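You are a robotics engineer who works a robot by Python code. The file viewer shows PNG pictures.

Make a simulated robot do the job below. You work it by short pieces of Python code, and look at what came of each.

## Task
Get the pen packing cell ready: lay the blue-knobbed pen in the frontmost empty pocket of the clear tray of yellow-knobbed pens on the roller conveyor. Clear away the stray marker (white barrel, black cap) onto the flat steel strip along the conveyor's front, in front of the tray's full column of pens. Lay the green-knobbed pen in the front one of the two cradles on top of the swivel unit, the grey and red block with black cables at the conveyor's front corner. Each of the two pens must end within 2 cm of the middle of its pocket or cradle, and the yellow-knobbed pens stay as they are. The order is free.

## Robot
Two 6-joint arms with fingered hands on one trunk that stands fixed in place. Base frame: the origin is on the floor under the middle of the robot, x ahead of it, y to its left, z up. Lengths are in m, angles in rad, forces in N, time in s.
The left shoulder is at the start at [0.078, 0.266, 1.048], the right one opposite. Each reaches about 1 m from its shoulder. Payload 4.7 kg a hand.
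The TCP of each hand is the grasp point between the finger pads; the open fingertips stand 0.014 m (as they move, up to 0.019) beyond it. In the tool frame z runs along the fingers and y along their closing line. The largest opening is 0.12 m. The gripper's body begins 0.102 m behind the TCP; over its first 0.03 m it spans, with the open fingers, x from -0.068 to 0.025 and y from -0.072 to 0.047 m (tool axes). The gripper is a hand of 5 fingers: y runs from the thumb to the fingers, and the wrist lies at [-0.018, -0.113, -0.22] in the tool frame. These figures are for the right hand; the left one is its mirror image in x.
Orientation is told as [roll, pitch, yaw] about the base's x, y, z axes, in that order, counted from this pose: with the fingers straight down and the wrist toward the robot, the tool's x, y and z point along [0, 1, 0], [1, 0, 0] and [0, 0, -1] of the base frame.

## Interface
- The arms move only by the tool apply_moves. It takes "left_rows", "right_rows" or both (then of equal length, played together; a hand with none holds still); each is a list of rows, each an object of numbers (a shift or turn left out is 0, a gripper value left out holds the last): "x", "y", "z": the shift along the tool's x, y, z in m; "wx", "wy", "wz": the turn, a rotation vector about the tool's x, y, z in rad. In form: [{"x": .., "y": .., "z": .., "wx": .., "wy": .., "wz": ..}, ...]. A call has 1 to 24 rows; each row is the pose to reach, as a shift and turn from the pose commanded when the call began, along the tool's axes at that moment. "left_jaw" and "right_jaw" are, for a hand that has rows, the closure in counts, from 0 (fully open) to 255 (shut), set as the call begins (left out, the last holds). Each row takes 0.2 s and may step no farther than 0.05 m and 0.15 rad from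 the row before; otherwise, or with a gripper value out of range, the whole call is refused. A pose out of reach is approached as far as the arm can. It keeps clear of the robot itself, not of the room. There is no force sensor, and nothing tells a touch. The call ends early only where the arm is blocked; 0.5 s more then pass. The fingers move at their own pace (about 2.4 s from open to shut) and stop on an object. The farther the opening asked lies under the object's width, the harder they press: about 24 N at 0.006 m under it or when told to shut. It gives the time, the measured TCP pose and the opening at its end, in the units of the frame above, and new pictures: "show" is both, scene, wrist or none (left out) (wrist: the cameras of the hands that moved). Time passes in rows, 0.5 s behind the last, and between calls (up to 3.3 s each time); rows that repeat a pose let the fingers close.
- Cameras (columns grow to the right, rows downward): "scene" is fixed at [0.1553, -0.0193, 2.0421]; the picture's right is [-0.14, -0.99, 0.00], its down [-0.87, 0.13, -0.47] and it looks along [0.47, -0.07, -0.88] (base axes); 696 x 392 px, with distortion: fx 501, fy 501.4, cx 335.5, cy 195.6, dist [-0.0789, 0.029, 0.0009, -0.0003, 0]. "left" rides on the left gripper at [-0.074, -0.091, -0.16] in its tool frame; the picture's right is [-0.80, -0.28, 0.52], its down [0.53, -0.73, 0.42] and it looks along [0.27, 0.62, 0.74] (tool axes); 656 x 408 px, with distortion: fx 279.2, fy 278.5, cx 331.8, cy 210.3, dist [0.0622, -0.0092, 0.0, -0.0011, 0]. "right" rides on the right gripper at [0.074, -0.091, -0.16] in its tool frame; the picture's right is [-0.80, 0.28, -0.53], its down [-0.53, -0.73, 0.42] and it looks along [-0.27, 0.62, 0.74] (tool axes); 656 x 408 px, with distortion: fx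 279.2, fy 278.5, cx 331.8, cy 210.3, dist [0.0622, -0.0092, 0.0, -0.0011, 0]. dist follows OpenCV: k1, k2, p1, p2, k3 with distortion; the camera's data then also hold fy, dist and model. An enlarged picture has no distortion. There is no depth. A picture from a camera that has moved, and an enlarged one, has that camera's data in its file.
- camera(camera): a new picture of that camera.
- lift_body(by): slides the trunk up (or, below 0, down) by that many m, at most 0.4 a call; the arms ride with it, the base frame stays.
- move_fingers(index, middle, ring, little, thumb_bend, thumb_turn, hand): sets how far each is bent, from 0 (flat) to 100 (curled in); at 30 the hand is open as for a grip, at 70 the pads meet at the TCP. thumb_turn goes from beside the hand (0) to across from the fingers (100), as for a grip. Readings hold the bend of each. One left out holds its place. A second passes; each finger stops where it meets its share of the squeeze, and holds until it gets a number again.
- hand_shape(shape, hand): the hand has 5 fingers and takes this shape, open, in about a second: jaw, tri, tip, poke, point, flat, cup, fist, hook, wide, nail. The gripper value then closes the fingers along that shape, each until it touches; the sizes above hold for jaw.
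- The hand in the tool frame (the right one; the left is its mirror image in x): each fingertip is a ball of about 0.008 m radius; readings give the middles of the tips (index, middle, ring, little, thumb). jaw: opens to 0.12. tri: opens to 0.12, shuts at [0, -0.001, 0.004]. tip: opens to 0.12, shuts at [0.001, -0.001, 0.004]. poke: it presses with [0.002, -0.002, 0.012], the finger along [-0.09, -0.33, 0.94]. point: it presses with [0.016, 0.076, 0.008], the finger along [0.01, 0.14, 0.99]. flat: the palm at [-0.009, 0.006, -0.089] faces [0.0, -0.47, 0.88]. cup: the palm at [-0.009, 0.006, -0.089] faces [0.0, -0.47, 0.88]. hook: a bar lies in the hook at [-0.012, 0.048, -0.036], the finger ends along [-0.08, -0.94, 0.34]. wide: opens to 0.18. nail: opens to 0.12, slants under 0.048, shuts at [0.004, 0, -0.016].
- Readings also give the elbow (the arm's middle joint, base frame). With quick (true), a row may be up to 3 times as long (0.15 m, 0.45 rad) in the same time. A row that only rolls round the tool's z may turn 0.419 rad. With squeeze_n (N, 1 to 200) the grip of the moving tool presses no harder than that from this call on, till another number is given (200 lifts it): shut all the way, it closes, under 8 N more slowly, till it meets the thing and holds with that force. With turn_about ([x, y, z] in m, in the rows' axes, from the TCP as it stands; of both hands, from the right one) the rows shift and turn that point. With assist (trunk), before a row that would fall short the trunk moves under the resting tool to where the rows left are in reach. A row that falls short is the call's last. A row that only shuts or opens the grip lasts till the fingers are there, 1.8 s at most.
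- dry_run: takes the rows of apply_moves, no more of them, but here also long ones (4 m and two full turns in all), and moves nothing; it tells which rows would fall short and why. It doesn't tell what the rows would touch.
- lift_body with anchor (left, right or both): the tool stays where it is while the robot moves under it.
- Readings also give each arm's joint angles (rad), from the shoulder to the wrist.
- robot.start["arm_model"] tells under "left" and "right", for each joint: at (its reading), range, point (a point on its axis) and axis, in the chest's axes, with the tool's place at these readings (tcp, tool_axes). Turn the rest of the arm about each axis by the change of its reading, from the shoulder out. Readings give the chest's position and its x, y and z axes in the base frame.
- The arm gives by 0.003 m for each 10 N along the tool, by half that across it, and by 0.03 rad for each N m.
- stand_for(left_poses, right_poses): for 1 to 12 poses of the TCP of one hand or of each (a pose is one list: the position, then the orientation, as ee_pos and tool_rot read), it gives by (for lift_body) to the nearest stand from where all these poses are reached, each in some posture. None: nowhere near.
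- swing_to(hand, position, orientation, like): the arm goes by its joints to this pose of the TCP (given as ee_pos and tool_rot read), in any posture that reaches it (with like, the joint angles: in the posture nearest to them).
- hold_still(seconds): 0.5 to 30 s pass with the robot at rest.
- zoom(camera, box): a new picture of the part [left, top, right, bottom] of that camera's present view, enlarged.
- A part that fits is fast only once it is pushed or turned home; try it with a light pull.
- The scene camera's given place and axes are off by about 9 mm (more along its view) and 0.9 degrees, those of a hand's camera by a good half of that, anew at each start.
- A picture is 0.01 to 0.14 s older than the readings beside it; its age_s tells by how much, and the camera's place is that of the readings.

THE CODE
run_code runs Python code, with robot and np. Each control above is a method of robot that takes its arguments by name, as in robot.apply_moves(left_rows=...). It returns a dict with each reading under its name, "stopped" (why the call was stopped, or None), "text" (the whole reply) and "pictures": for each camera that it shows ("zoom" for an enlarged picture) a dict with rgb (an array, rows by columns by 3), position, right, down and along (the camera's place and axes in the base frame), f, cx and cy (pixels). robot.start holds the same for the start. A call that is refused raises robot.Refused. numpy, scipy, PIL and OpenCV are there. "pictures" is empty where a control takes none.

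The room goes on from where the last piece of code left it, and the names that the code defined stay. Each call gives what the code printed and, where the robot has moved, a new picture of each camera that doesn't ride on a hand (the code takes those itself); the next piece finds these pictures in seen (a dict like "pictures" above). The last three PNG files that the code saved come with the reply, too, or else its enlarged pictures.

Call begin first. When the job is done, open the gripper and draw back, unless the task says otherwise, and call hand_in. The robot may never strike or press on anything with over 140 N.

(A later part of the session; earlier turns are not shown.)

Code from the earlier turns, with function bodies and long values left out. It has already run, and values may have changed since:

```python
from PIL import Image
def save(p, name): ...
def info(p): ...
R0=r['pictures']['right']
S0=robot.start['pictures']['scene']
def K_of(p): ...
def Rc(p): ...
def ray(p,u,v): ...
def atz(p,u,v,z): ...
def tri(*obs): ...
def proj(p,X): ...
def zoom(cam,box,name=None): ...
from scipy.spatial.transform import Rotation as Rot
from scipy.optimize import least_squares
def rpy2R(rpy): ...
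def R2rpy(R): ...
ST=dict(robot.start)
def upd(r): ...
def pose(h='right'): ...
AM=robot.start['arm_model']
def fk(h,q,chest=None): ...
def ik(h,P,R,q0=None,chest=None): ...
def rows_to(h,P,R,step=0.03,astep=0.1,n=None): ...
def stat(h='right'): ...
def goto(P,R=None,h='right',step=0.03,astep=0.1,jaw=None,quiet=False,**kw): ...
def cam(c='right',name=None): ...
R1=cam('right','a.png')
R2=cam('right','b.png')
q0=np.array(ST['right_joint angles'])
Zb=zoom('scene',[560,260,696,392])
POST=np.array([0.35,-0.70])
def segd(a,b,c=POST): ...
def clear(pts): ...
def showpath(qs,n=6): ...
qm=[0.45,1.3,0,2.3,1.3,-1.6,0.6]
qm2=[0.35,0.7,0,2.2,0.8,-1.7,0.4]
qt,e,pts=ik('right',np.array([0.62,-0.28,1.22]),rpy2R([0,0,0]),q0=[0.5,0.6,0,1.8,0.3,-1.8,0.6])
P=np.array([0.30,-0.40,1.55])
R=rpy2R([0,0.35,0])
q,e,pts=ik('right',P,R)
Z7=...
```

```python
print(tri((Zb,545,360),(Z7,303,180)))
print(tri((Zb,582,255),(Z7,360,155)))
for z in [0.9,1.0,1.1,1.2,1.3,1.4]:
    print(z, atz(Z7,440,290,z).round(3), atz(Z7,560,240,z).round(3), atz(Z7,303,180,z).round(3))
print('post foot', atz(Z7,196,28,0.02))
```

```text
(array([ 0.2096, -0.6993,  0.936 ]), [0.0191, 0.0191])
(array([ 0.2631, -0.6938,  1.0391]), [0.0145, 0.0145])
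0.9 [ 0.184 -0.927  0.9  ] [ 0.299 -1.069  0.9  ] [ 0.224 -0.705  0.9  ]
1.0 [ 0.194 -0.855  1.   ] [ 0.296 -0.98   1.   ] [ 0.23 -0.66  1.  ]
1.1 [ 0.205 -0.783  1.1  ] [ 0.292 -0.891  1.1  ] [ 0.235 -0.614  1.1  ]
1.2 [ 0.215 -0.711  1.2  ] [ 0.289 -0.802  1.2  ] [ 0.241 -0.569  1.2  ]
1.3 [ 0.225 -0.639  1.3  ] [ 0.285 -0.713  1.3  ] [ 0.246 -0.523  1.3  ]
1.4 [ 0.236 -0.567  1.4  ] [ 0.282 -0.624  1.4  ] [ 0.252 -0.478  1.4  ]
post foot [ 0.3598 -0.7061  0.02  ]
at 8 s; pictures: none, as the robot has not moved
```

```python
def boxd(X):
    # panel as oriented box
    c=np.array([0.21,-0.70]); u=np.array([-0.707,-0.707]); v=np.array([0.707,-0.707])
    a=(X[:2]-c)@u; b=(X[:2]-c)@v
    return np.linalg.norm([max(0,-a,a-0.3),max(0,-b-0.01,b-0.14),max(0,X[2]-1.23,0.9-X[2])])
def armpts(pts): return np.r_[np.linspace(pts[1],pts[3],5),np.linspace(pts[3],pts[5],6)]
def clr2(pts):
    A=armpts(pts)
    return min(np.linalg.norm(A[:,:2]-POST,axis=1))-0.03, min(boxd(a) for a in A)
q0=np.array(ST['right_joint angles'])
qt,e,pts=ik('right',np.array([0.62,-0.36,1.17]),rpy2R([0,0,0]),q0=[0.5,0.6,0,1.8,0.3,-1.8,0.6]); print(qt,e,clr2(pts))
idx=[0,1,3,4,5,6]; rg=np.array(AM['right']['range'])[idx]
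N=14
def full(x):
    Q=np.zeros((N,7)); Q[:,idx]=x.reshape(N,6); return np.r_[[q0],Q,[qt]]
def cost(x):
    Q=full(x); res=list((np.diff(Q,2,axis=0)*3).ravel())+list((np.diff(Q,axis=0)*0.5).ravel())
    for q in Q[1:-1]:
        p,R,pts=fk('right',q); a,b=clr2(pts)
        res+= [30*max(0,0.17-a),30*max(0,0.18-b),30*max(0,1.17-p[2]),10*max(0,0.3-p[0]),10*max(0,p[1]+0.15),10*max(0,-0.45-p[1]),0.1*(1+R[2,2])]
    return np.array(res)
x0=np.linspace(q0,qt,N+2)[1:-1][:,idx].ravel()
lo=np.tile(rg[:,0]+0.08,N);hi=np.tile(rg[:,1]-0.08,N)
s=least_squares(cost,np.clip(x0,lo+1e-3,hi-1e-3),bounds=(lo,hi),max_nfev=25)
Q=full(s.x)
for q in Q:
    p,R,pts=fk('right',q); print(q.round(2),p.round(3),R2rpy(R).round(2),'elb',pts[3].round(2),np.round(clr2(pts),3))
```

```text
[ 0.4981  0.6108  0.      2.0844  0.5682 -1.8449  0.4148] 6.406059662260712e-11 (np.float64(0.1836702189916127), np.float64(0.2251021338646444))
[ 0.67  2.3   0.    2.16  2.36 -1.51  0.63] [ 0.296 -0.4    1.552] [-0.    0.35 -0.  ] elb [-0.   -0.59  1.71] [0.254 0.469]
[ 0.54  2.35  0.    2.21  2.27 -1.37  0.64] [ 0.325 -0.407  1.523] [-0.07  0.32 -0.06] elb [ 0.01 -0.57  1.74] [0.256 0.476]
[ 0.42  2.4   0.    2.26  2.17 -1.23  0.65] [ 0.348 -0.415  1.493] [-0.14  0.3  -0.08] elb [ 0.02 -0.55  1.76] [0.257 0.481]
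[ 0.3   2.45  0.    2.3   2.07 -1.11  0.66] [ 0.366 -0.423  1.462] [-0.21  0.29 -0.07] elb [ 0.04 -0.54  1.77] [0.257 0.485]
[ 0.2   2.48  0.    2.34  1.97 -1.    0.67] [ 0.378 -0.43   1.432] [-0.26  0.29 -0.03] elb [ 0.06 -0.53  1.78] [0.256 0.487]
[ 0.11  2.49  0.    2.38  1.86 -0.92  0.67] [ 0.386 -0.437  1.405] [-0.31  0.29  0.03] elb [ 0.08 -0.53  1.78] [0.252 0.487]
[ 0.04  2.47  0.    2.41  1.74 -0.86  0.67] [ 0.393 -0.444  1.381] [-0.35  0.3   0.11] elb [ 0.09 -0.53  1.78] [0.245 0.485]
[ 0.    2.4   0.    2.42  1.61 -0.84  0.66] [ 0.401 -0.452  1.358] [-0.36  0.28  0.2 ] elb [ 0.1  -0.56  1.76] [0.226 0.477]
[-0.01  2.23  0.    2.43  1.46 -0.87  0.64] [ 0.415 -0.458  1.331] [-0.32  0.22  0.29] elb [ 0.1  -0.6   1.71] [0.196 0.439]
[ 0.03  1.92  0.    2.43  1.3  -0.95  0.62] [ 0.438 -0.45   1.292] [-0.23  0.09  0.36] elb [ 0.1  -0.67  1.59] [0.163 0.351]
[ 0.12  1.42  0.    2.43  1.14 -1.07  0.58] [ 0.479 -0.382  1.246] [-0.   -0.16  0.39] elb [ 0.13 -0.69  1.38] [0.141 0.165]
[ 0.33  0.72  0.    2.39  0.99 -1.21  0.55] [ 0.548 -0.213  1.263] [ 0.42 -0.48  0.33] elb [ 0.23 -0.54  1.15] [0.169 0.158]
[ 0.44  0.41  0.    2.32  0.85 -1.36  0.51] [ 0.584 -0.14   1.271] [ 0.54 -0.49  0.27] elb [ 0.29 -0.42  1.11] [0.257 0.286]
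[ 0.49  0.35  0.    2.24  0.74 -1.52  0.48] [ 0.61  -0.148  1.241] [ 0.45 -0.36  0.24] elb [ 0.31 -0.39  1.11] [0.281 0.319]
[ 0.5   0.44  0.    2.17  0.65 -1.68  0.45] [ 0.627 -0.23   1.196] [ 0.25 -0.18  0.16] elb [ 0.31 -0.43  1.13] [0.245 0.287]
[ 0.5   0.61  0.    2.08  0.57 -1.84  0.41] [ 0.62 -0.36  1.17] [0. 0. 0.] elb [ 0.3  -0.49  1.16] [0.184 0.225]
at 8 s; pictures: none, as the robot has not moved
```

```python
from scipy.interpolate import CubicSpline
W=np.array([q0,[0.25,2.1,0,2.3,1.85,-1.25,0.65],[0.08,1.5,0,2.38,1.25,-1.3,0.6],[0.15,0.95,0,2.4,0.85,-1.55,0.5],[0.35,0.65,0,2.28,0.65,-1.72,0.45],qt])
d=np.r_[0,np.cumsum(np.linalg.norm(np.diff(W,axis=0),axis=1))]
cs=CubicSpline(d,W,bc_type='natural')
QP=cs(np.linspace(0,d[-1],24))
for q in QP:
    p,R,pts=fk('right',q); print(q.round(2),p.round(3),R2rpy(R).round(2),'elb',pts[3].round(2),np.round(clr2(pts),3))
def rows_from(h,poses):
    p0,R0_=pose(h)
    return [dict(zip(['x','y','z','wx','wy','wz'],map(float,np.r_[R0_.T@(P-p0),Rot.from_matrix(R0_.T@R).as_rotvec()]))) for P,R in poses]
rows=rows_from('right',[fk('right',q)[:2] for q in QP[1:]])
print(robot.dry_run(right_rows=rows)['text'])
```

```text
[ 0.67  2.3   0.    2.16  2.36 -1.51  0.63] [ 0.296 -0.4    1.552] [-0.    0.35 -0.  ] elb [-0.   -0.59  1.71] [0.254 0.469]
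[ 0.59  2.27  0.    2.19  2.27 -1.45  0.63] [ 0.319 -0.412  1.524] [-0.04  0.35 -0.02] elb [ 0.02 -0.59  1.71] [0.241 0.465]
[ 0.5   2.25  0.    2.22  2.18 -1.4   0.64] [ 0.338 -0.424  1.494] [-0.08  0.36 -0.03] elb [ 0.03 -0.6   1.71] [0.226 0.46 ]
[ 0.42  2.22  0.    2.24  2.09 -1.35  0.64] [ 0.354 -0.436  1.464] [-0.11  0.36 -0.02] elb [ 0.05 -0.61  1.7 ] [0.212 0.453]
[ 0.35  2.18  0.    2.27  2.   -1.3   0.65] [ 0.366 -0.446  1.433] [-0.13  0.36 -0.  ] elb [ 0.06 -0.61  1.69] [0.198 0.444]
[ 0.28  2.13  0.    2.29  1.9  -1.27  0.65] [ 0.377 -0.454  1.403] [-0.14  0.35  0.03] elb [ 0.08 -0.63  1.68] [0.185 0.432]
[ 0.23  2.07  0.    2.31  1.81 -1.24  0.65] [ 0.386 -0.461  1.373] [-0.14  0.34  0.06] elb [ 0.09 -0.64  1.65] [0.173 0.417]
[ 0.18  1.99  0.    2.32  1.71 -1.23  0.65] [ 0.395 -0.465  1.343] [-0.13  0.32  0.1 ] elb [ 0.1  -0.65  1.62] [0.16  0.392]
[ 0.15  1.91  0.    2.34  1.61 -1.22  0.64] [ 0.403 -0.467  1.315] [-0.12  0.29  0.14] elb [ 0.1  -0.67  1.59] [0.15  0.363]
[ 0.12  1.81  0.    2.35  1.52 -1.23  0.64] [ 0.411 -0.466  1.287] [-0.1   0.26  0.17] elb [ 0.11 -0.68  1.55] [0.142 0.323]
[ 0.1   1.71  0.    2.36  1.43 -1.24  0.63] [ 0.419 -0.463  1.262] [-0.09  0.23  0.2 ] elb [ 0.11 -0.69  1.51] [0.137 0.283]
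[ 0.09  1.6   0.    2.37  1.34 -1.27  0.61] [ 0.427 -0.458  1.238] [-0.08  0.19  0.22] elb [ 0.11 -0.69  1.46] [0.135 0.24 ]
[ 0.08  1.5   0.    2.38  1.25 -1.3   0.6 ] [ 0.433 -0.451  1.216] [-0.07  0.15  0.24] elb [ 0.12 -0.69  1.42] [0.136 0.197]
[ 0.08  1.4   0.    2.39  1.17 -1.34  0.58] [ 0.439 -0.443  1.196] [-0.06  0.12  0.25] elb [ 0.12 -0.69  1.37] [0.14  0.157]
[ 0.08  1.3   0.    2.4   1.09 -1.38  0.56] [ 0.446 -0.433  1.179] [-0.06  0.09  0.25] elb [ 0.12 -0.68  1.33] [0.144 0.123]
[ 0.09  1.2   0.    2.41  1.02 -1.43  0.54] [ 0.454 -0.422  1.165] [-0.05  0.06  0.24] elb [ 0.13 -0.66  1.29] [0.149 0.097]
[ 0.1   1.1   0.    2.41  0.95 -1.48  0.53] [ 0.464 -0.409  1.155] [-0.05  0.02  0.23] elb [ 0.14 -0.64  1.25] [0.155 0.085]
[ 0.13  0.99  0.    2.4   0.88 -1.53  0.51] [ 0.479 -0.393  1.149] [-0.03 -0.01  0.22] elb [ 0.15 -0.62  1.22] [0.162 0.089]
[ 0.18  0.89  0.    2.39  0.81 -1.58  0.49] [ 0.498 -0.374  1.148] [-0.01 -0.05  0.2 ] elb [ 0.17 -0.59  1.19] [0.169 0.104]
[ 0.23  0.79  0.    2.37  0.75 -1.63  0.48] [ 0.521 -0.354  1.151] [ 0.02 -0.09  0.18] elb [ 0.19 -0.56  1.16] [0.176 0.13 ]
[ 0.29  0.7   0.    2.33  0.69 -1.68  0.46] [ 0.546 -0.339  1.156] [ 0.04 -0.11  0.14] elb [ 0.22 -0.53  1.14] [0.18 0.16]
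[ 0.36  0.64  0.    2.27  0.64 -1.73  0.45] [ 0.572 -0.334  1.161] [ 0.04 -0.1   0.11] elb [ 0.25 -0.51  1.14] [0.184 0.188]
[ 0.43  0.62  0.    2.18  0.6  -1.79  0.43] [ 0.597 -0.343  1.165] [ 0.03 -0.06  0.06] elb [ 0.28 -0.5   1.15] [0.184 0.208]
[ 0.5   0.61  0.    2.08  0.57 -1.84  0.41] [ 0.62 -0.36  1.17] [0. 0. 0.] elb [ 0.3  -0.49  1.16] [0.184 0.225]
every row is in reach
right fingertips at the last pose, as now bent (base frame): [[0.687, -0.352, 1.167], [0.687, -0.372, 1.166], [0.688, -0.392, 1.171], [0.686, -0.41, 1.193], [0.55, -0.359, 1.168]]
at 8 s; pictures: scene
```

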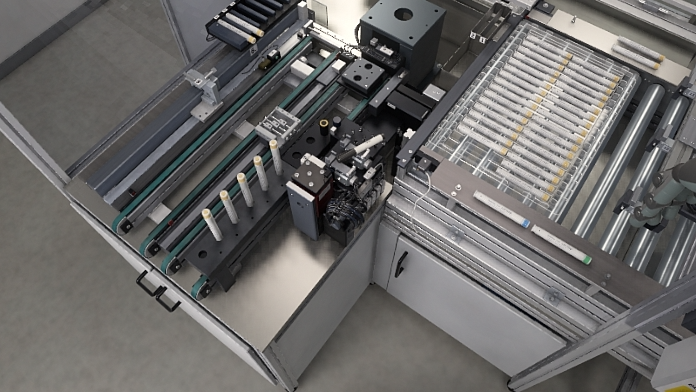

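```python
W=np.array([q0,[0.2,2.1,0,2.3,1.85,-1.2,0.65],[-0.05,1.55,0,2.4,1.25,-1.15,0.6],[-0.06,1.05,0,2.42,0.9,-1.25,0.5],[0.1,0.68,0,2.4,0.7,-1.45,0.45],[0.35,0.55,0,2.28,0.6,-1.7,0.43],qt])
d=np.r_[0,np.cumsum(np.linalg.norm(np.diff(W,axis=0),axis=1))]
cs=CubicSpline(d,W,bc_type='natural')
QP=cs(np.linspace(0,d[-1],25))
for q in QP:
    p,R,pts=fk('right',q); print(q.round(2),p.round(3),R2rpy(R).round(2),'elb',pts[3].round(2),np.round(clr2(pts),3))
rows=rows_from('right',[fk('right',q)[:2] for q in QP[1:]])
print(robot.dry_run(right_rows=rows)['text'])
```

```text
[ 0.67  2.3   0.    2.16  2.36 -1.51  0.63] [ 0.296 -0.4    1.552] [-0.    0.35 -0.  ] elb [-0.   -0.59  1.71] [0.254 0.469]
[ 0.58  2.27  0.    2.19  2.27 -1.44  0.63] [ 0.321 -0.411  1.522] [-0.03  0.35 -0.02] elb [ 0.02 -0.59  1.71] [0.239 0.465]
[ 0.48  2.25  0.    2.21  2.18 -1.38  0.64] [ 0.342 -0.423  1.491] [-0.06  0.36 -0.02] elb [ 0.04 -0.6   1.71] [0.223 0.459]
[ 0.4   2.22  0.    2.24  2.09 -1.32  0.64] [ 0.358 -0.434  1.458] [-0.08  0.36 -0.02] elb [ 0.05 -0.61  1.7 ] [0.208 0.452]
[ 0.31  2.18  0.    2.26  2.   -1.26  0.65] [ 0.371 -0.443  1.424] [-0.1   0.36  0.  ] elb [ 0.07 -0.62  1.69] [0.193 0.442]
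[ 0.23  2.13  0.    2.29  1.9  -1.22  0.65] [ 0.38  -0.451  1.389] [-0.1   0.36  0.04] elb [ 0.08 -0.63  1.68] [0.18  0.431]
[ 0.17  2.07  0.    2.31  1.8  -1.18  0.65] [ 0.387 -0.457  1.355] [-0.1   0.35  0.08] elb [ 0.09 -0.64  1.65] [0.168 0.415]
[ 0.11  1.99  0.    2.33  1.7  -1.16  0.65] [ 0.392 -0.461  1.321] [-0.09  0.34  0.12] elb [ 0.1  -0.66  1.62] [0.157 0.388]
[ 0.06  1.91  0.    2.35  1.59 -1.14  0.64] [ 0.396 -0.462  1.289] [-0.07  0.31  0.16] elb [ 0.1  -0.67  1.59] [0.148 0.351]
[ 0.02  1.81  0.    2.37  1.49 -1.14  0.63] [ 0.4   -0.46   1.258] [-0.06  0.28  0.2 ] elb [ 0.1  -0.68  1.55] [0.142 0.313]
[-0.01  1.71  0.    2.38  1.39 -1.14  0.62] [ 0.404 -0.455  1.229] [-0.04  0.23  0.24] elb [ 0.1  -0.69  1.5 ] [0.14  0.273]
[-0.04  1.6   0.    2.4   1.29 -1.15  0.61] [ 0.409 -0.447  1.202] [-0.02  0.18  0.26] elb [ 0.1  -0.69  1.45] [0.141 0.233]
[-0.06  1.49  0.    2.4   1.2  -1.16  0.59] [ 0.414 -0.437  1.178] [0.   0.13 0.28] elb [ 0.09 -0.69  1.41] [0.146 0.193]
[-0.07  1.37  0.    2.41  1.11 -1.17  0.57] [ 0.42  -0.426  1.157] [0.02 0.08 0.29] elb [ 0.09 -0.69  1.36] [0.153 0.156]
[-0.08  1.26  0.    2.42  1.03 -1.19  0.54] [ 0.427 -0.412  1.139] [0.04 0.03 0.29] elb [ 0.08 -0.67  1.31] [0.162 0.129]
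[-0.07  1.14  0.    2.42  0.95 -1.22  0.52] [ 0.437 -0.396  1.125] [ 0.06 -0.03  0.28] elb [ 0.08 -0.65  1.26] [0.173 0.118]
[-0.05  1.02  0.    2.42  0.88 -1.26  0.49] [ 0.448 -0.377  1.116] [ 0.08 -0.08  0.26] elb [ 0.08 -0.63  1.22] [0.186 0.122]
[-0.02  0.9   0.    2.42  0.82 -1.31  0.48] [ 0.463 -0.356  1.111] [ 0.1  -0.12  0.24] elb [ 0.09 -0.6   1.18] [0.2  0.14]
[ 0.02  0.79  0.    2.42  0.76 -1.37  0.46] [ 0.481 -0.335  1.111] [ 0.13 -0.16  0.21] elb [ 0.11 -0.57  1.15] [0.211 0.153]
[ 0.09  0.69  0.    2.4   0.71 -1.44  0.45] [ 0.502 -0.315  1.118] [ 0.14 -0.18  0.19] elb [ 0.14 -0.54  1.12] [0.221 0.167]
[ 0.17  0.62  0.    2.38  0.66 -1.52  0.44] [ 0.526 -0.3    1.13 ] [ 0.15 -0.19  0.17] elb [ 0.17 -0.51  1.11] [0.225 0.185]
[ 0.26  0.57  0.    2.34  0.63 -1.61  0.44] [ 0.552 -0.293  1.144] [ 0.13 -0.18  0.15] elb [ 0.21 -0.49  1.11] [0.221 0.204]
[ 0.35  0.55  0.    2.28  0.6  -1.7   0.43] [ 0.577 -0.299  1.155] [ 0.1  -0.14  0.12] elb [ 0.25 -0.48  1.12] [0.213 0.22 ]
[ 0.43  0.57  0.    2.19  0.58 -1.78  0.42] [ 0.6   -0.324  1.162] [ 0.06 -0.07  0.07] elb [ 0.28 -0.48  1.14] [0.199 0.225]
[ 0.5   0.61  0.    2.08  0.57 -1.84  0.41] [ 0.62 -0.36  1.17] [0. 0. 0.] elb [ 0.3  -0.49  1.16] [0.184 0.225]
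every row is in reach
right fingertips at the last pose, as now bent (base frame): [[0.687, -0.352, 1.167], [0.687, -0.372, 1.166], [0.688, -0.392, 1.171], [0.686, -0.41, 1.193], [0.55, -0.359, 1.168]]
at 8 s; pictures: scene
```

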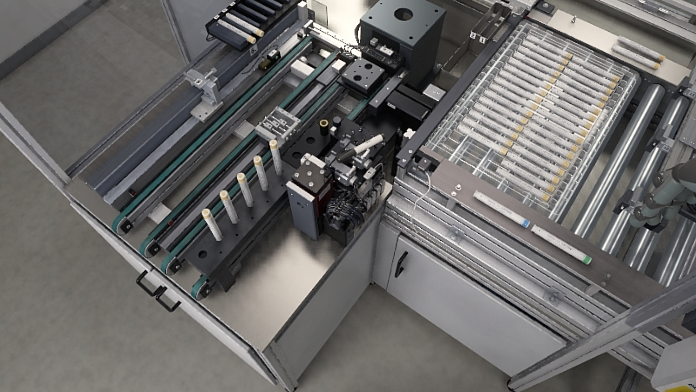

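```python
def follow(poses,h='right',**kw):
    r=upd(robot.apply_moves(**{h+'_rows':rows_from(h,poses)},**kw)); stat(h); return r
follow([fk('right',q)[:2] for q in QP[1:13]])
R4=cam('right','a.png')
```

```text
t 11.2 pos [ 0.413  -0.437   1.1782] rot [-0.002  0.129  0.283] w 0.1198 elbow [ 0.088 -0.694  1.416] q [-0.08  1.5   0.    2.42  1.19 -1.13  0.6 ] chest [0.002 0.    1.444] stopped None
at 11 s; pictures: scene, a.png
```

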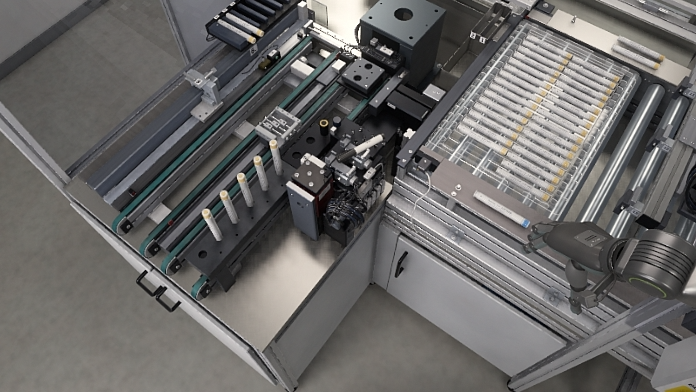

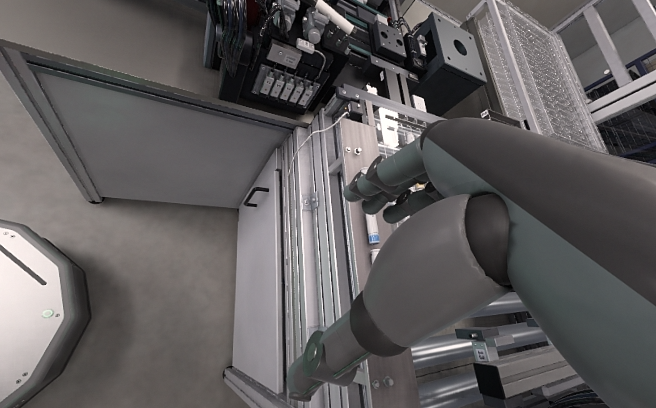

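```python
follow([fk('right',q)[:2] for q in QP[13:]])
R5=cam('right','a.png')
```

```text
t 12.4 pos [ 0.4279 -0.4131  1.1419] rot [0.031 0.031 0.289] w 0.1198 elbow [ 0.081 -0.675  1.316] q [-0.08  1.27  0.    2.42  1.03 -1.19  0.55] chest [0.003 0.001 1.445] stopped stopped in row 4 (right hand): the arm was blocked; the commanded pose is now the measured one
at 12 s; pictures: scene, a.png
```

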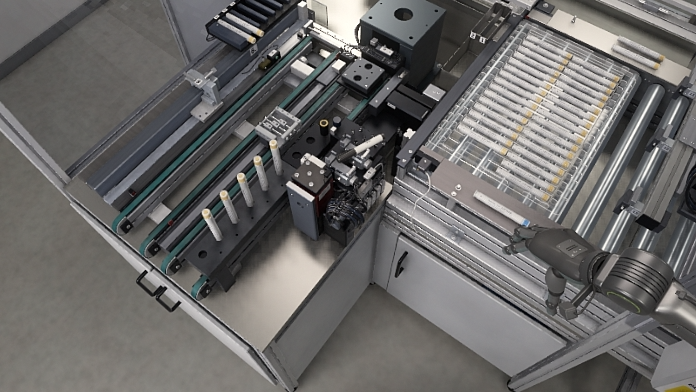

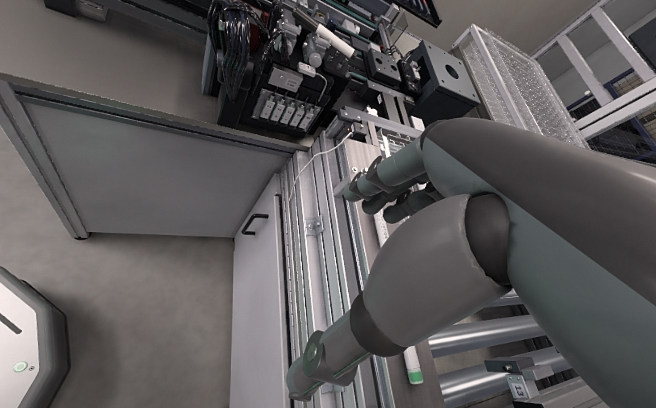

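```python
print(ST['text'])
Zc=zoom('scene',[590,270,696,392],'a.png')
p,R,pts=fk('right',ST['right_joint angles']); print(pts)
print(proj(Zc,pts))
```

```text
time_s: 12.4
left_ee_pos: [0.4418, 0.4049, 1.5284]
left_tool_rot: [0.002, 0.002, -0.001]
left_gripper_width: 0.1195
left_shape: jaw
left_bend: [30.0, 30.0, 30.0, 30.0, 30.0, 97.0]
left_fingertips: [[-0.0074, 0.0681, 0.0039], [0.013, 0.0682, 0.0043], [0.0334, 0.0694, 0.0003], [0.0503, 0.0666, -0.022], [0.0006, -0.0692, 0.0026]]
left_joint angles: [0.393, 2.367, 0.0, 2.161, 2.075, -0.949, 0.648]
left_elbow: [0.0307, 0.5686, 1.7498]
right_ee_pos: [0.4279, -0.4131, 1.1419]
right_tool_rot: [0.031, 0.031, 0.289]
right_gripper_width: 0.1198
right_shape: jaw
right_bend: [30.0, 30.0, 30.0, 30.0, 30.0, 97.0]
right_fingertips: [[0.0069, 0.0677, 0.0042], [-0.0129, 0.0675, 0.0051], [-0.0329, 0.0693, -0.0004], [-0.0506, 0.0675, -0.0223], [-0.0001, -0.069, 0.0044]]
right_joint angles: [-0.082, 1.271, 0.0, 2.423, 1.03, -1.189, 0.548]
right_elbow: [0.0814, -0.6751, 1.3157]
right joints allow a turn about the tool's z of: [0.175, -1.745]
trunk travel left (down, up): [-0.923, 0.017]
chest position: [0.003, 0.0006, 1.4447]
chest axes: [[1.0, 0.0, -0.0017], [0.0, 1.0, -0.0002], [0.0017, 0.0002, 1.0]]
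stopped in row 4 (right hand): the arm was blocked; the commanded pose is now the measured one
[[ 0.0714 -0.1905  1.4452]
 [ 0.0696 -0.266   1.4452]
 [ 0.0637 -0.3884  1.4076]
 [ 0.0823 -0.6745  1.3175]
 [ 0.1777 -0.6221  1.3271]
 [ 0.3308 -0.4663  1.3649]
 [ 0.361  -0.456   1.32  ]]
[[  94.2746  785.9904]
 [ 315.8057  753.5218]
 [ 602.1876  704.0073]
 [1082.2988  526.7768]
 [ 862.6534  309.9074]
 [ 434.2451    7.1325]
 [ 343.2947  -16.823 ]]
at 12 s; pictures: a.png
```

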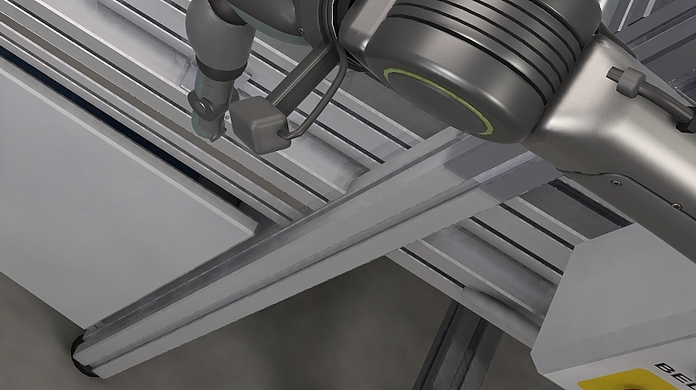

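```python
follow([fk('right',q)[:2] for q in [QP[13],QP[12],QP[11],QP[10],QP[9],QP[8],QP[7],QP[6]]])
R6=cam('right','a.png')
```

```text
t 15.5 pos [ 0.3871 -0.458   1.354 ] rot [-0.1    0.349  0.079] w 0.1198 elbow [ 0.097 -0.655  1.617] q [ 0.25  1.97  0.    2.33  1.77 -1.3   0.68] chest [ 0.002 -0.001  1.446] stopped None
at 16 s; pictures: scene, a.png
```

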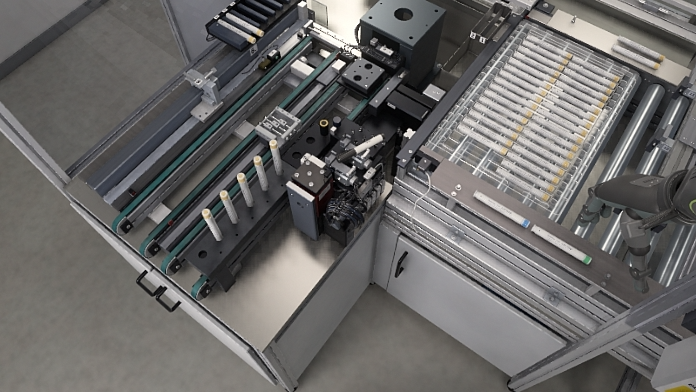

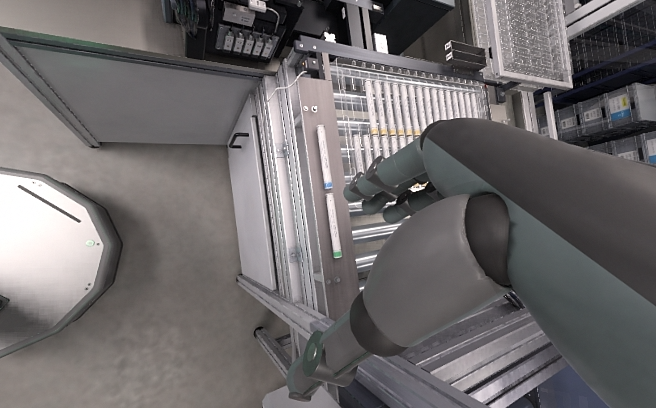

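```python
def campose(P,R):
    # right wrist camera from tool pose
    p0,Rr=np.array(robot.start['right_ee_pos']),rpy2R(robot.start['right_tool_rot'])
    Ct=Rr.T@Rc(R0); ct=np.array([0.074,-0.091,-0.16])
    C=R@Ct
    d=dict(R0); d.pop('rgb'); d.update(position=P+R@ct,right=C[:,0],down=C[:,1],along=C[:,2]); return d
BX=np.array([[0.22,-0.66,1.27],[0.29,-0.74,1.27],[0.22,-0.66,1.0],[0.1,-0.78,1.27]])
qn=np.array(ST['right_joint angles'])
for P in [(0.33,-0.38,1.5),(0.3,-0.35,1.55),(0.36,-0.3,1.45)]:
  for rpy in [(0,0.7,0),(0,0.7,-0.4),(-0.4,0.7,0),(-0.5,0.5,-0.4),(0,0.6,-0.8),(-0.4,0.9,0)]:
    q,e,pts=ik('right',np.array(P),rpy2R(rpy),q0=q0)
    if e<1e-3: print(P,rpy,q.round(2),pts[3].round(2),np.round(clr2(pts),2),proj(campose(np.array(P),rpy2R(rpy)),BX).round(0).tolist())
```

```text
(0.33, -0.38, 1.5) (0, 0.7, -0.4) [ 0.16  2.55  0.    2.08  2.58 -1.34  0.72] [ 0.06 -0.5   1.8 ] [0.24 0.49] [[444.0, 302.0], [493.0, 269.0], [383.0, 255.0], [486.0, 369.0]]
(0.33, -0.38, 1.5) (0, 0.6, -0.8) [ 0.31  2.45  0.    2.16  2.45 -1.38  1.26] [ 0.04 -0.54  1.78] [0.24 0.49] [[459.0, 248.0], [490.0, 199.0], [387.0, 229.0], [523.0, 292.0]]
at 16 s; pictures: none, as the robot has not moved
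```

```python
rng=np.random.default_rng(0); out=[]
for i in range(6000):
    q=np.array([rng.uniform(0.2,1.1),rng.uniform(2.0,2.4),0,rng.uniform(2.0,2.4),rng.uniform(1.6,2.7),rng.uniform(-1.9,-0.6),rng.uniform(-1.0,2.0)])
    P,R,pts=fk('right',q); c=campose(P,R)
    Xc=(BX-c['position'])@Rc(c)
    if (Xc[:,2]<0.1).any() or P[0]<0.2 or np.linalg.norm(P[:2]-POST)<0.22 or P[2]<1.4: continue
    uv=Xc[:,:2]/Xc[:,2:]*279+[332,210]
    ok=((uv[:,0]>10)&(uv[:,0]<646)&(uv[:,1]>10)&(uv[:,1]<398)&((uv[:,0]<330)|(uv[:,1]<115))).all()
    if ok: out.append((np.linalg.norm(q-q0),q,P,R2rpy(R),uv))
out.sort(key=lambda t:t[0]); print(len(out))
for o in out[:12]: print(round(o[0],2),o[1].round(2),o[2].round(2),o[3].round(2),o[4].round(0).tolist())
```

```text
57
0.4 [ 0.72  2.37  0.    2.12  2.23 -1.77  0.38] [ 0.25 -0.47  1.59] [-0.37  0.43 -0.05] [[282.0, 282.0], [327.0, 272.0], [237.0, 249.0], [287.0, 360.0]]
0.44 [ 0.79  2.39  0.    2.22  2.15 -1.77  0.4 ] [ 0.24 -0.48  1.59] [-0.51  0.37 -0.09] [[257.0, 271.0], [302.0, 260.0], [204.0, 238.0], [260.0, 350.0]]
0.49 [ 0.9   2.35  0.    2.33  2.06 -1.75  0.65] [ 0.25 -0.47  1.58] [-0.5   0.15 -0.19] [[246.0, 303.0], [289.0, 281.0], [177.0, 281.0], [265.0, 385.0]]
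0.51 [ 0.59  2.39  0.    2.24  2.09 -1.9   0.5 ] [ 0.23 -0.51  1.56] [-0.68  0.55 -0.37] [[273.0, 208.0], [320.0, 195.0], [219.0, 166.0], [280.0, 279.0]]
0.53 [ 0.9   2.24  0.    2.12  2.05 -1.86  0.69] [ 0.27 -0.49  1.61] [-0.31  0.16 -0.27] [[263.0, 317.0], [305.0, 289.0], [208.0, 301.0], [295.0, 393.0]]
0.55 [ 0.5   2.39  0.    2.31  2.05 -1.82  0.84] [ 0.24 -0.5   1.52] [-0.65  0.43 -0.6 ] [[283.0, 219.0], [327.0, 192.0], [215.0, 183.0], [308.0, 282.0]]
0.56 [ 0.77  2.3   0.    2.39  2.08 -1.64  0.24] [ 0.27 -0.47  1.53] [-0.59  0.44  0.21] [[230.0, 300.0], [281.0, 302.0], [180.0, 243.0], [198.0, 397.0]]
0.61 [ 0.97  2.37  0.    2.19  2.04 -1.85  0.39] [ 0.23 -0.5   1.63] [-0.57  0.17 -0.12] [[207.0, 277.0], [254.0, 263.0], [143.0, 255.0], [218.0, 362.0]]
0.62 [ 0.39  2.35  0.    2.38  2.05 -1.52  0.23] [ 0.28 -0.49  1.46] [-0.51  0.69  0.17] [[276.0, 292.0], [330.0, 297.0], [239.0, 220.0], [244.0, 378.0]]
0.66 [ 0.83  2.37  0.    2.31  2.16 -1.85  0.15] [ 0.21 -0.49  1.58] [-0.66  0.56  0.09] [[255.0, 233.0], [300.0, 239.0], [209.0, 186.0], [230.0, 311.0]]
0.69 [ 0.79  2.33  0.    2.04  2.32 -1.79  0.03] [ 0.25 -0.47  1.61] [-0.3   0.47  0.34] [[265.0, 302.0], [311.0, 308.0], [232.0, 264.0], [241.0, 389.0]]
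0.71 [ 0.99  2.37  0.    2.04  2.14 -1.9   0.2 ] [ 0.22 -0.5   1.66] [-0.49  0.24  0.02] [[220.0, 273.0], [266.0, 267.0], [170.0, 252.0], [220.0, 358.0]]
at 16 s; pictures: none, as the robot has not moved
```

```python
def jmove(qb,n=None,h='right'):
    qa=np.array(ST[h+'_joint angles']); qb=np.array(qb)
    if n is None: n=max(2,int(np.ceil(np.abs(qb-qa).max()/0.07)))
    Qs=np.linspace(qa,qb,n+1)[1:]
    print('min clr',np.min([clr2(fk(h,q)[2]) for q in Qs],axis=0))
    for i in range(0,n,24):
        r=follow([fk(h,q)[:2] for q in Qs[i:i+24]],h)
        if r['stopped']: break
    return r
jmove([0.45,2.33,0,2.36,2.05,-1.6,0.25]); V1=cam('right','a.png')
jmove([0.97,2.37,0,2.19,2.04,-1.85,0.39]); V2=cam('right','b.png')
```

```text
min clr [0.1713 0.4032]
t 17.6 pos [ 0.2703 -0.4921  1.4847] rot [-0.543  0.671  0.107] w 0.1198 elbow [ 0.023 -0.581  1.735] q [ 0.47  2.32  0.    2.36  2.06 -1.62  0.26] chest [0.002 0.001 1.446] stopped None
min clr [0.2635 0.4744]
t 20.4 pos [ 0.2308 -0.499   1.6321] rot [-0.581  0.163 -0.121] w 0.1198 elbow [-0.067 -0.574  1.705] q [ 0.96  2.39  0.    2.19  2.04 -1.84  0.38] chest [ 0.002 -0.     1.447] stopped None
at 20 s; pictures: scene, a.png, b.png
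```

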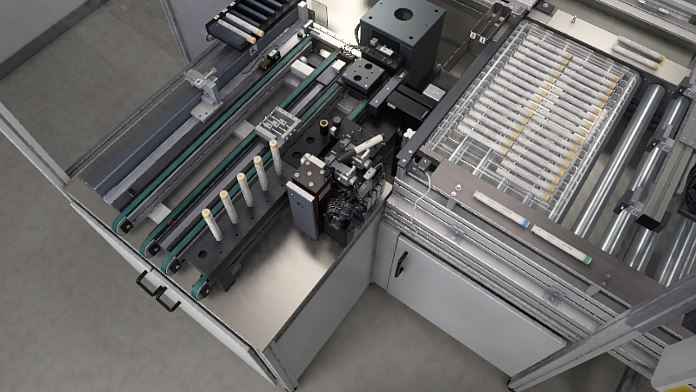

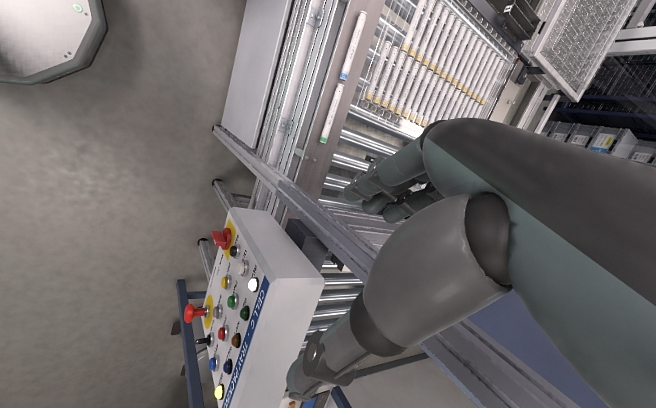

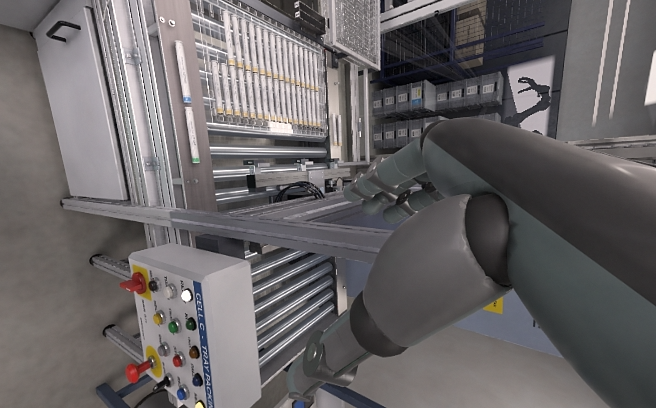

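```python
def crop(p,box,s,name):
    im=Image.fromarray(p['rgb']).crop(box); im=im.resize((int(im.width*s),int(im.height*s)),Image.LANCZOS); im.save(name)
crop(V1,(160,190,360,408),4,'a.png'); crop(V2,(100,210,300,408),4,'b.png')
print('top front left',tri((V1,273,280),(V2,197,282),(Z7,440,290)))
print('top back left',tri((V1,322,279),(V2,248,262),(Z7,560,240)))
print('bot front left',tri((V1,230,208),(V2,130,254)))
print('bot back left',tri((V1,269,213),(V2,172,244)))
print('white btn',tri((V1,253,284),(V2,186,295),(Z7,414,335)))
print('main sw',tri((V1,215,236),(V2,124,285)))
print('estop',tri((V1,188,313),(V2,131,373)))
print('post foot',tri((V1,214,130),(V2,62,204),(Z7,196,28)))
```

```text
top front left (array([ 0.2174, -0.6694,  1.2567]), [0.0031, 0.0047, 0.0034])
top back left (array([ 0.2868, -0.7298,  1.2742]), [0.0044, 0.003, 0.0047])
bot front left (array([ 0.2211, -0.6408,  1.0176]), [0.0031, 0.0031])
bot back left (array([ 0.2876, -0.7194,  0.9901]), [0.0004, 0.0004])
white btn (array([ 0.1876, -0.671 ,  1.242 ]), [0.0025, 0.0014, 0.0029])
main sw (array([ 0.1635, -0.6587,  1.0529]), [0.0009, 0.0009])
estop (array([ 0.0203, -0.7832,  1.0594]), [0.0019, 0.0019])
post foot (array([ 0.3603, -0.7271, -0.095 ]), [0.0069, 0.0018, 0.007])
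at 20 s; pictures: a.png, b.png
```

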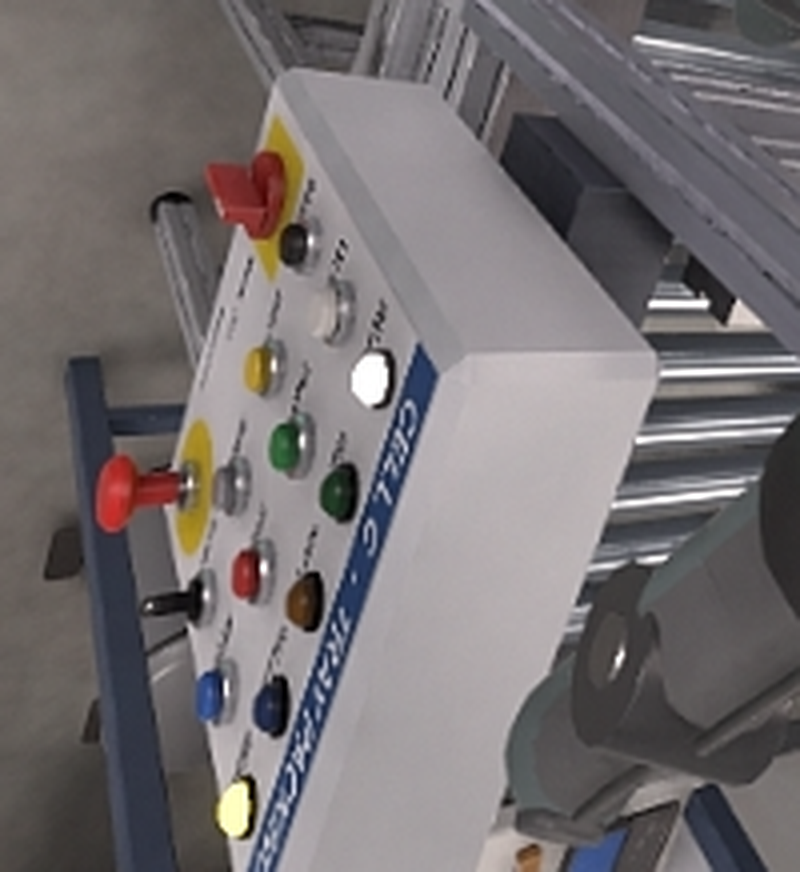

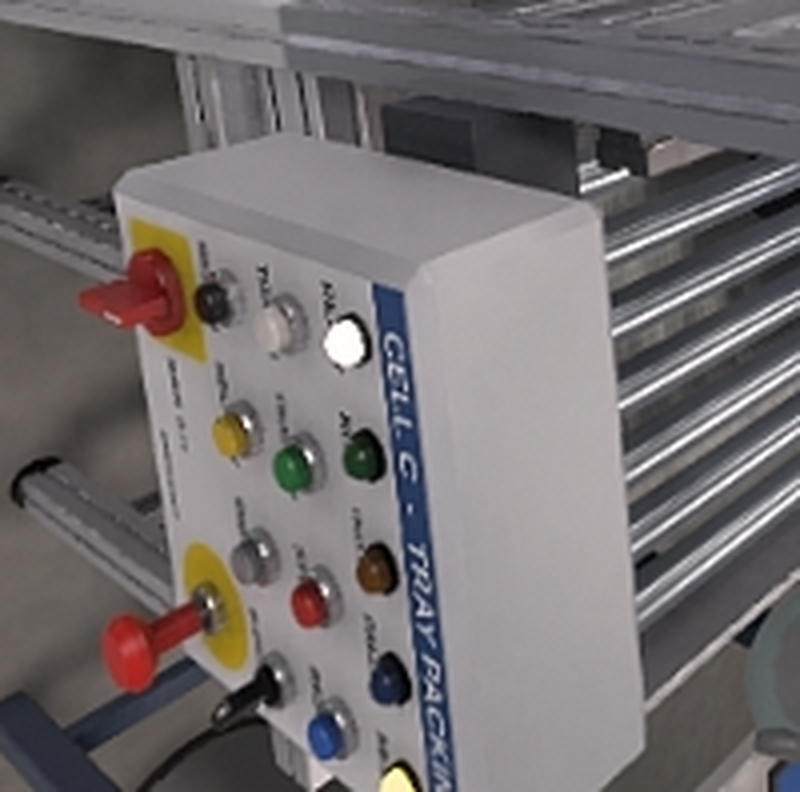

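```python
POST=np.array([0.345,-0.69])
def boxd(X):
    X=np.atleast_2d(X)
    c=np.array([0.218,-0.65]); u=np.array([-0.73,-0.683]); v=np.array([0.683,-0.73])
    a=(X[:,:2]-c)@u; b=(X[:,:2]-c)@v
    d1=np.linalg.norm([np.maximum(0,np.maximum(-a,a-0.32)),np.maximum(0,np.maximum(-b-0.012,b-0.11)),np.maximum(0,np.maximum(X[:,2]-1.28,0.99-X[:,2]))],axis=0)
    d2=np.linalg.norm(X-[0.1635,-0.655,1.053],axis=1)-0.025
    d3=np.linalg.norm(X-[0.02,-0.783,1.06],axis=1)-0.025
    return np.minimum(d1,np.minimum(d2,d3))
def armpts(pts): return np.r_[np.linspace(pts[2],pts[3],6),np.linspace(pts[3],pts[4],4),np.linspace(pts[4],pts[5],8)]
def clr2(pts):
    A=armpts(pts)
    return np.linalg.norm(A[:,:2]-POST,axis=1).min()-0.03, boxd(A).min()
print('at block',clr2(fk('right',[-0.082, 1.271, 0.0, 2.423, 1.03, -1.189, 0.548])[2]))
print('start',clr2(fk('right',robot.start['right_joint angles'],chest=robot.start['chest position'])[2]))
print('      q2:',np.arange(0.3,2.0,0.2).round(1))
for q4 in [2.2,2.45]:
  for q1 in np.arange(-0.9,0.7,0.15):
    print(q4,round(q1,2),[ '%.2f/%.2f'%clr2(fk('right',[q1,q2,0,q4,1,-1.2,0.5])[2]) for q2 in np.arange(0.3,2.0,0.2)])
```

```text
at block (np.float64(0.1371435490826239), np.float64(0.06142280507438493))
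start (np.float64(0.24143994712024472), np.float64(0.11981866922551297))
      q2: [0.3 0.5 0.7 0.9 1.1 1.3 1.5 1.7 1.9]
2.2 -0.9 ['0.40/0.27', '0.36/0.23', '0.32/0.19', '0.29/0.16', '0.25/0.14', '0.21/0.10', '0.17/0.06', '0.13/0.04', '0.11/0.07']
2.2 -0.75 ['0.36/0.25', '0.32/0.20', '0.28/0.17', '0.24/0.14', '0.20/0.11', '0.17/0.07', '0.13/0.05', '0.11/0.06', '0.09/0.11']
2.2 -0.6 ['0.32/0.25', '0.28/0.20', '0.24/0.16', '0.20/0.13', '0.17/0.09', '0.14/0.06', '0.11/0.05', '0.10/0.09', '0.09/0.15']
2.2 -0.45 ['0.30/0.25', '0.26/0.20', '0.22/0.16', '0.18/0.11', '0.14/0.07', '0.12/0.04', '0.10/0.07', '0.09/0.13', '0.08/0.19']
2.2 -0.3 ['0.30/0.25', '0.25/0.19', '0.21/0.14', '0.17/0.10', '0.13/0.06', '0.11/0.04', '0.09/0.10', '0.08/0.16', '0.08/0.23']
2.2 -0.15 ['0.30/0.24', '0.25/0.17', '0.20/0.13', '0.15/0.08', '0.12/0.04', '0.10/0.05', '0.08/0.12', '0.08/0.19', '0.09/0.26']
2.2 0.0 ['0.30/0.24', '0.24/0.17', '0.18/0.12', '0.14/0.07', '0.11/0.03', '0.09/0.06', '0.08/0.14', '0.08/0.22', '0.09/0.29']
2.2 0.15 ['0.29/0.24', '0.23/0.16', '0.17/0.11', '0.12/0.06', '0.09/0.02', '0.08/0.07', '0.07/0.15', '0.08/0.23', '0.10/0.31']
2.2 0.3 ['0.29/0.26', '0.22/0.18', '0.16/0.11', '0.11/0.05', '0.08/0.01', '0.07/0.07', '0.07/0.15', '0.08/0.24', '0.11/0.31']
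2.2 0.45 ['0.29/0.28', '0.21/0.20', '0.15/0.14', '0.10/0.08', '0.07/0.03', '0.06/0.09', '0.07/0.17', '0.09/0.24', '0.12/0.31']
2.2 0.6 ['0.30/0.31', '0.22/0.24', '0.15/0.18', '0.09/0.12', '0.06/0.08', '0.05/0.11', '0.06/0.18', '0.10/0.25', '0.14/0.31']
2.45 -0.9 ['0.40/0.30', '0.37/0.27', '0.34/0.24', '0.31/0.22', '0.28/0.18', '0.25/0.16', '0.22/0.13', '0.20/0.11', '0.17/0.13']
2.45 -0.75 ['0.37/0.29', '0.34/0.26', '0.31/0.23', '0.28/0.19', '0.25/0.16', '0.22/0.13', '0.20/0.11', '0.18/0.12', '0.15/0.14']
2.45 -0.6 ['0.35/0.28', '0.31/0.25', '0.28/0.21', '0.25/0.18', '0.23/0.14', '0.20/0.11', '0.18/0.10', '0.16/0.13', '0.14/0.17']
2.45 -0.45 ['0.33/0.28', '0.30/0.23', '0.27/0.19', '0.24/0.16', '0.21/0.12', '0.18/0.09', '0.16/0.11', '0.15/0.15', '0.14/0.20']
2.45 -0.3 ['0.33/0.26', '0.29/0.21', '0.25/0.17', '0.22/0.13', '0.19/0.10', '0.17/0.08', '0.15/0.12', '0.14/0.17', '0.13/0.23']
2.45 -0.15 ['0.32/0.25', '0.28/0.19', '0.23/0.15', '0.20/0.10', '0.17/0.07', '0.15/0.07', '0.14/0.13', '0.13/0.19', '0.13/0.26']
2.45 0.0 ['0.32/0.24', '0.26/0.17', '0.21/0.12', '0.17/0.08', '0.15/0.05', '0.13/0.07', '0.12/0.14', '0.12/0.22', '0.13/0.28']
2.45 0.15 ['0.30/0.24', '0.24/0.16', '0.19/0.11', '0.15/0.06', '0.12/0.03', '0.11/0.07', '0.11/0.15', '0.12/0.23', '0.14/0.31']
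2.45 0.3 ['0.29/0.26', '0.22/0.18', '0.17/0.11', '0.13/0.05', '0.10/0.01', '0.09/0.07', '0.10/0.15', '0.12/0.24', '0.14/0.31']
2.45 0.45 ['0.29/0.28', '0.21/0.20', '0.15/0.14', '0.10/0.08', '0.08/0.03', '0.08/0.09', '0.09/0.17', '0.12/0.24', '0.15/0.31']
2.45 0.6 ['0.30/0.31', '0.22/0.24', '0.15/0.18', '0.09/0.12', '0.06/0.08', '0.07/0.11', '0.09/0.18', '0.12/0.25', '0.16/0.31']
at 20 s; pictures: none, as the robot has not moved
```

```python
for q4 in [2.48]:
  for q1 in list(np.arange(-1.1,-0.5,0.1))+list(np.arange(0.8,2.7,0.2)):
    print(q4,round(q1,2),[ '%.2f/%.2f'%clr2(fk('right',[q1,q2,0,q4,1,-1.2,0.5])[2]) for q2 in np.arange(0.3,2.2,0.2)], fk('right',[q1,1.5,0,q4,1,-1.2,0.5])[2][[3,5]].round(2).tolist())
```

```text
2.48 -1.1 ['0.45/0.33', '0.42/0.30', '0.40/0.28', '0.36/0.26', '0.33/0.23', '0.30/0.20', '0.27/0.16', '0.24/0.14', '0.20/0.13', '0.15/0.14'] [[-0.07, -0.67, 1.48], [0.11, -0.51, 1.26]]
2.48 -1.0 ['0.43/0.31', '0.40/0.29', '0.37/0.26', '0.34/0.24', '0.31/0.21', '0.28/0.18', '0.25/0.15', '0.22/0.13', '0.19/0.13', '0.14/0.15'] [[-0.06, -0.68, 1.47], [0.13, -0.51, 1.27]]
2.48 -0.9 ['0.40/0.30', '0.37/0.27', '0.35/0.25', '0.32/0.22', '0.29/0.19', '0.26/0.16', '0.23/0.13', '0.21/0.12', '0.17/0.13', '0.14/0.16'] [[-0.05, -0.68, 1.46], [0.16, -0.51, 1.27]]
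2.48 -0.8 ['0.38/0.29', '0.35/0.27', '0.32/0.24', '0.29/0.21', '0.27/0.18', '0.24/0.15', '0.22/0.12', '0.19/0.12', '0.16/0.14', '0.14/0.18'] [[-0.03, -0.68, 1.45], [0.19, -0.5, 1.28]]
2.48 -0.7 ['0.36/0.29', '0.33/0.26', '0.30/0.23', '0.28/0.19', '0.25/0.16', '0.22/0.13', '0.20/0.11', '0.18/0.13', '0.16/0.16', '0.13/0.20'] [[-0.02, -0.69, 1.44], [0.21, -0.5, 1.3]]
2.48 -0.6 ['0.35/0.29', '0.32/0.25', '0.29/0.22', '0.26/0.18', '0.23/0.15', '0.21/0.12', '0.19/0.11', '0.17/0.13', '0.15/0.17', '0.13/0.22'] [[-0.0, -0.69, 1.43], [0.23, -0.49, 1.31]]
2.48 -0.5 ['0.34/0.28', '0.31/0.24', '0.28/0.21', '0.25/0.17', '0.22/0.13', '0.20/0.11', '0.18/0.11', '0.16/0.15', '0.14/0.19', '0.13/0.24'] [[0.01, -0.69, 1.42], [0.25, -0.49, 1.33]]
2.48 0.8 ['0.32/0.33', '0.24/0.28', '0.17/0.22', '0.10/0.17', '0.05/0.14', '0.05/0.16', '0.09/0.21', '0.13/0.26', '0.18/0.32', '0.24/0.37'] [[0.22, -0.67, 1.49], [0.32, -0.39, 1.64]]
2.48 1.0 ['0.35/0.36', '0.28/0.32', '0.20/0.27', '0.13/0.23', '0.06/0.20', '0.04/0.20', '0.08/0.23', '0.14/0.28', '0.20/0.32', '0.26/0.37'] [[0.24, -0.66, 1.52], [0.29, -0.38, 1.68]]
2.48 1.2 ['0.37/0.38', '0.31/0.35', '0.24/0.31', '0.16/0.28', '0.09/0.26', '0.04/0.25', '0.08/0.26', '0.15/0.29', '0.22/0.33', '0.29/0.36'] [[0.25, -0.65, 1.55], [0.25, -0.37, 1.72]]
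2.48 1.4 ['0.39/0.41', '0.33/0.38', '0.27/0.36', '0.18/0.33', '0.11/0.30', '0.06/0.29', '0.08/0.29', '0.15/0.31', '0.23/0.33', '0.31/0.36'] [[0.25, -0.64, 1.59], [0.2, -0.36, 1.75]]
2.48 1.6 ['0.41/0.43', '0.35/0.41', '0.29/0.39', '0.20/0.37', '0.13/0.34', '0.07/0.33', '0.09/0.32', '0.15/0.32', '0.24/0.34', '0.32/0.36'] [[0.25, -0.63, 1.62], [0.15, -0.35, 1.77]]
2.48 1.8 ['0.42/0.45', '0.37/0.43', '0.30/0.42', '0.22/0.40', '0.14/0.38', '0.09/0.36', '0.10/0.34', '0.16/0.34', '0.24/0.34', '0.32/0.35'] [[0.24, -0.62, 1.66], [0.1, -0.35, 1.78]]
2.48 2.0 ['0.44/0.47', '0.39/0.45', '0.31/0.44', '0.23/0.42', '0.16/0.40', '0.11/0.38', '0.12/0.36', '0.18/0.35', '0.25/0.34', '0.32/0.34'] [[0.22, -0.61, 1.69], [0.05, -0.35, 1.78]]
2.48 2.2 ['0.45/0.49', '0.40/0.47', '0.32/0.46', '0.24/0.44', '0.17/0.42', '0.13/0.40', '0.14/0.38', '0.19/0.36', '0.26/0.34', '0.32/0.32'] [[0.19, -0.6, 1.71], [-0.01, -0.35, 1.77]]
2.48 2.4 ['0.46/0.51', '0.42/0.49', '0.34/0.48', '0.26/0.46', '0.20/0.44', '0.17/0.42', '0.17/0.40', '0.21/0.37', '0.26/0.35', '0.31/0.31'] [[0.17, -0.6, 1.73], [-0.06, -0.36, 1.75]]
2.48 2.6 ['0.48/0.53', '0.44/0.51', '0.36/0.49', '0.29/0.47', '0.23/0.45', '0.20/0.43', '0.20/0.41', '0.23/0.38', '0.27/0.35', '0.31/0.29'] [[0.13, -0.59, 1.75], [-0.1, -0.37, 1.72]]
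at 20 s; pictures: none, as the robot has not moved
```

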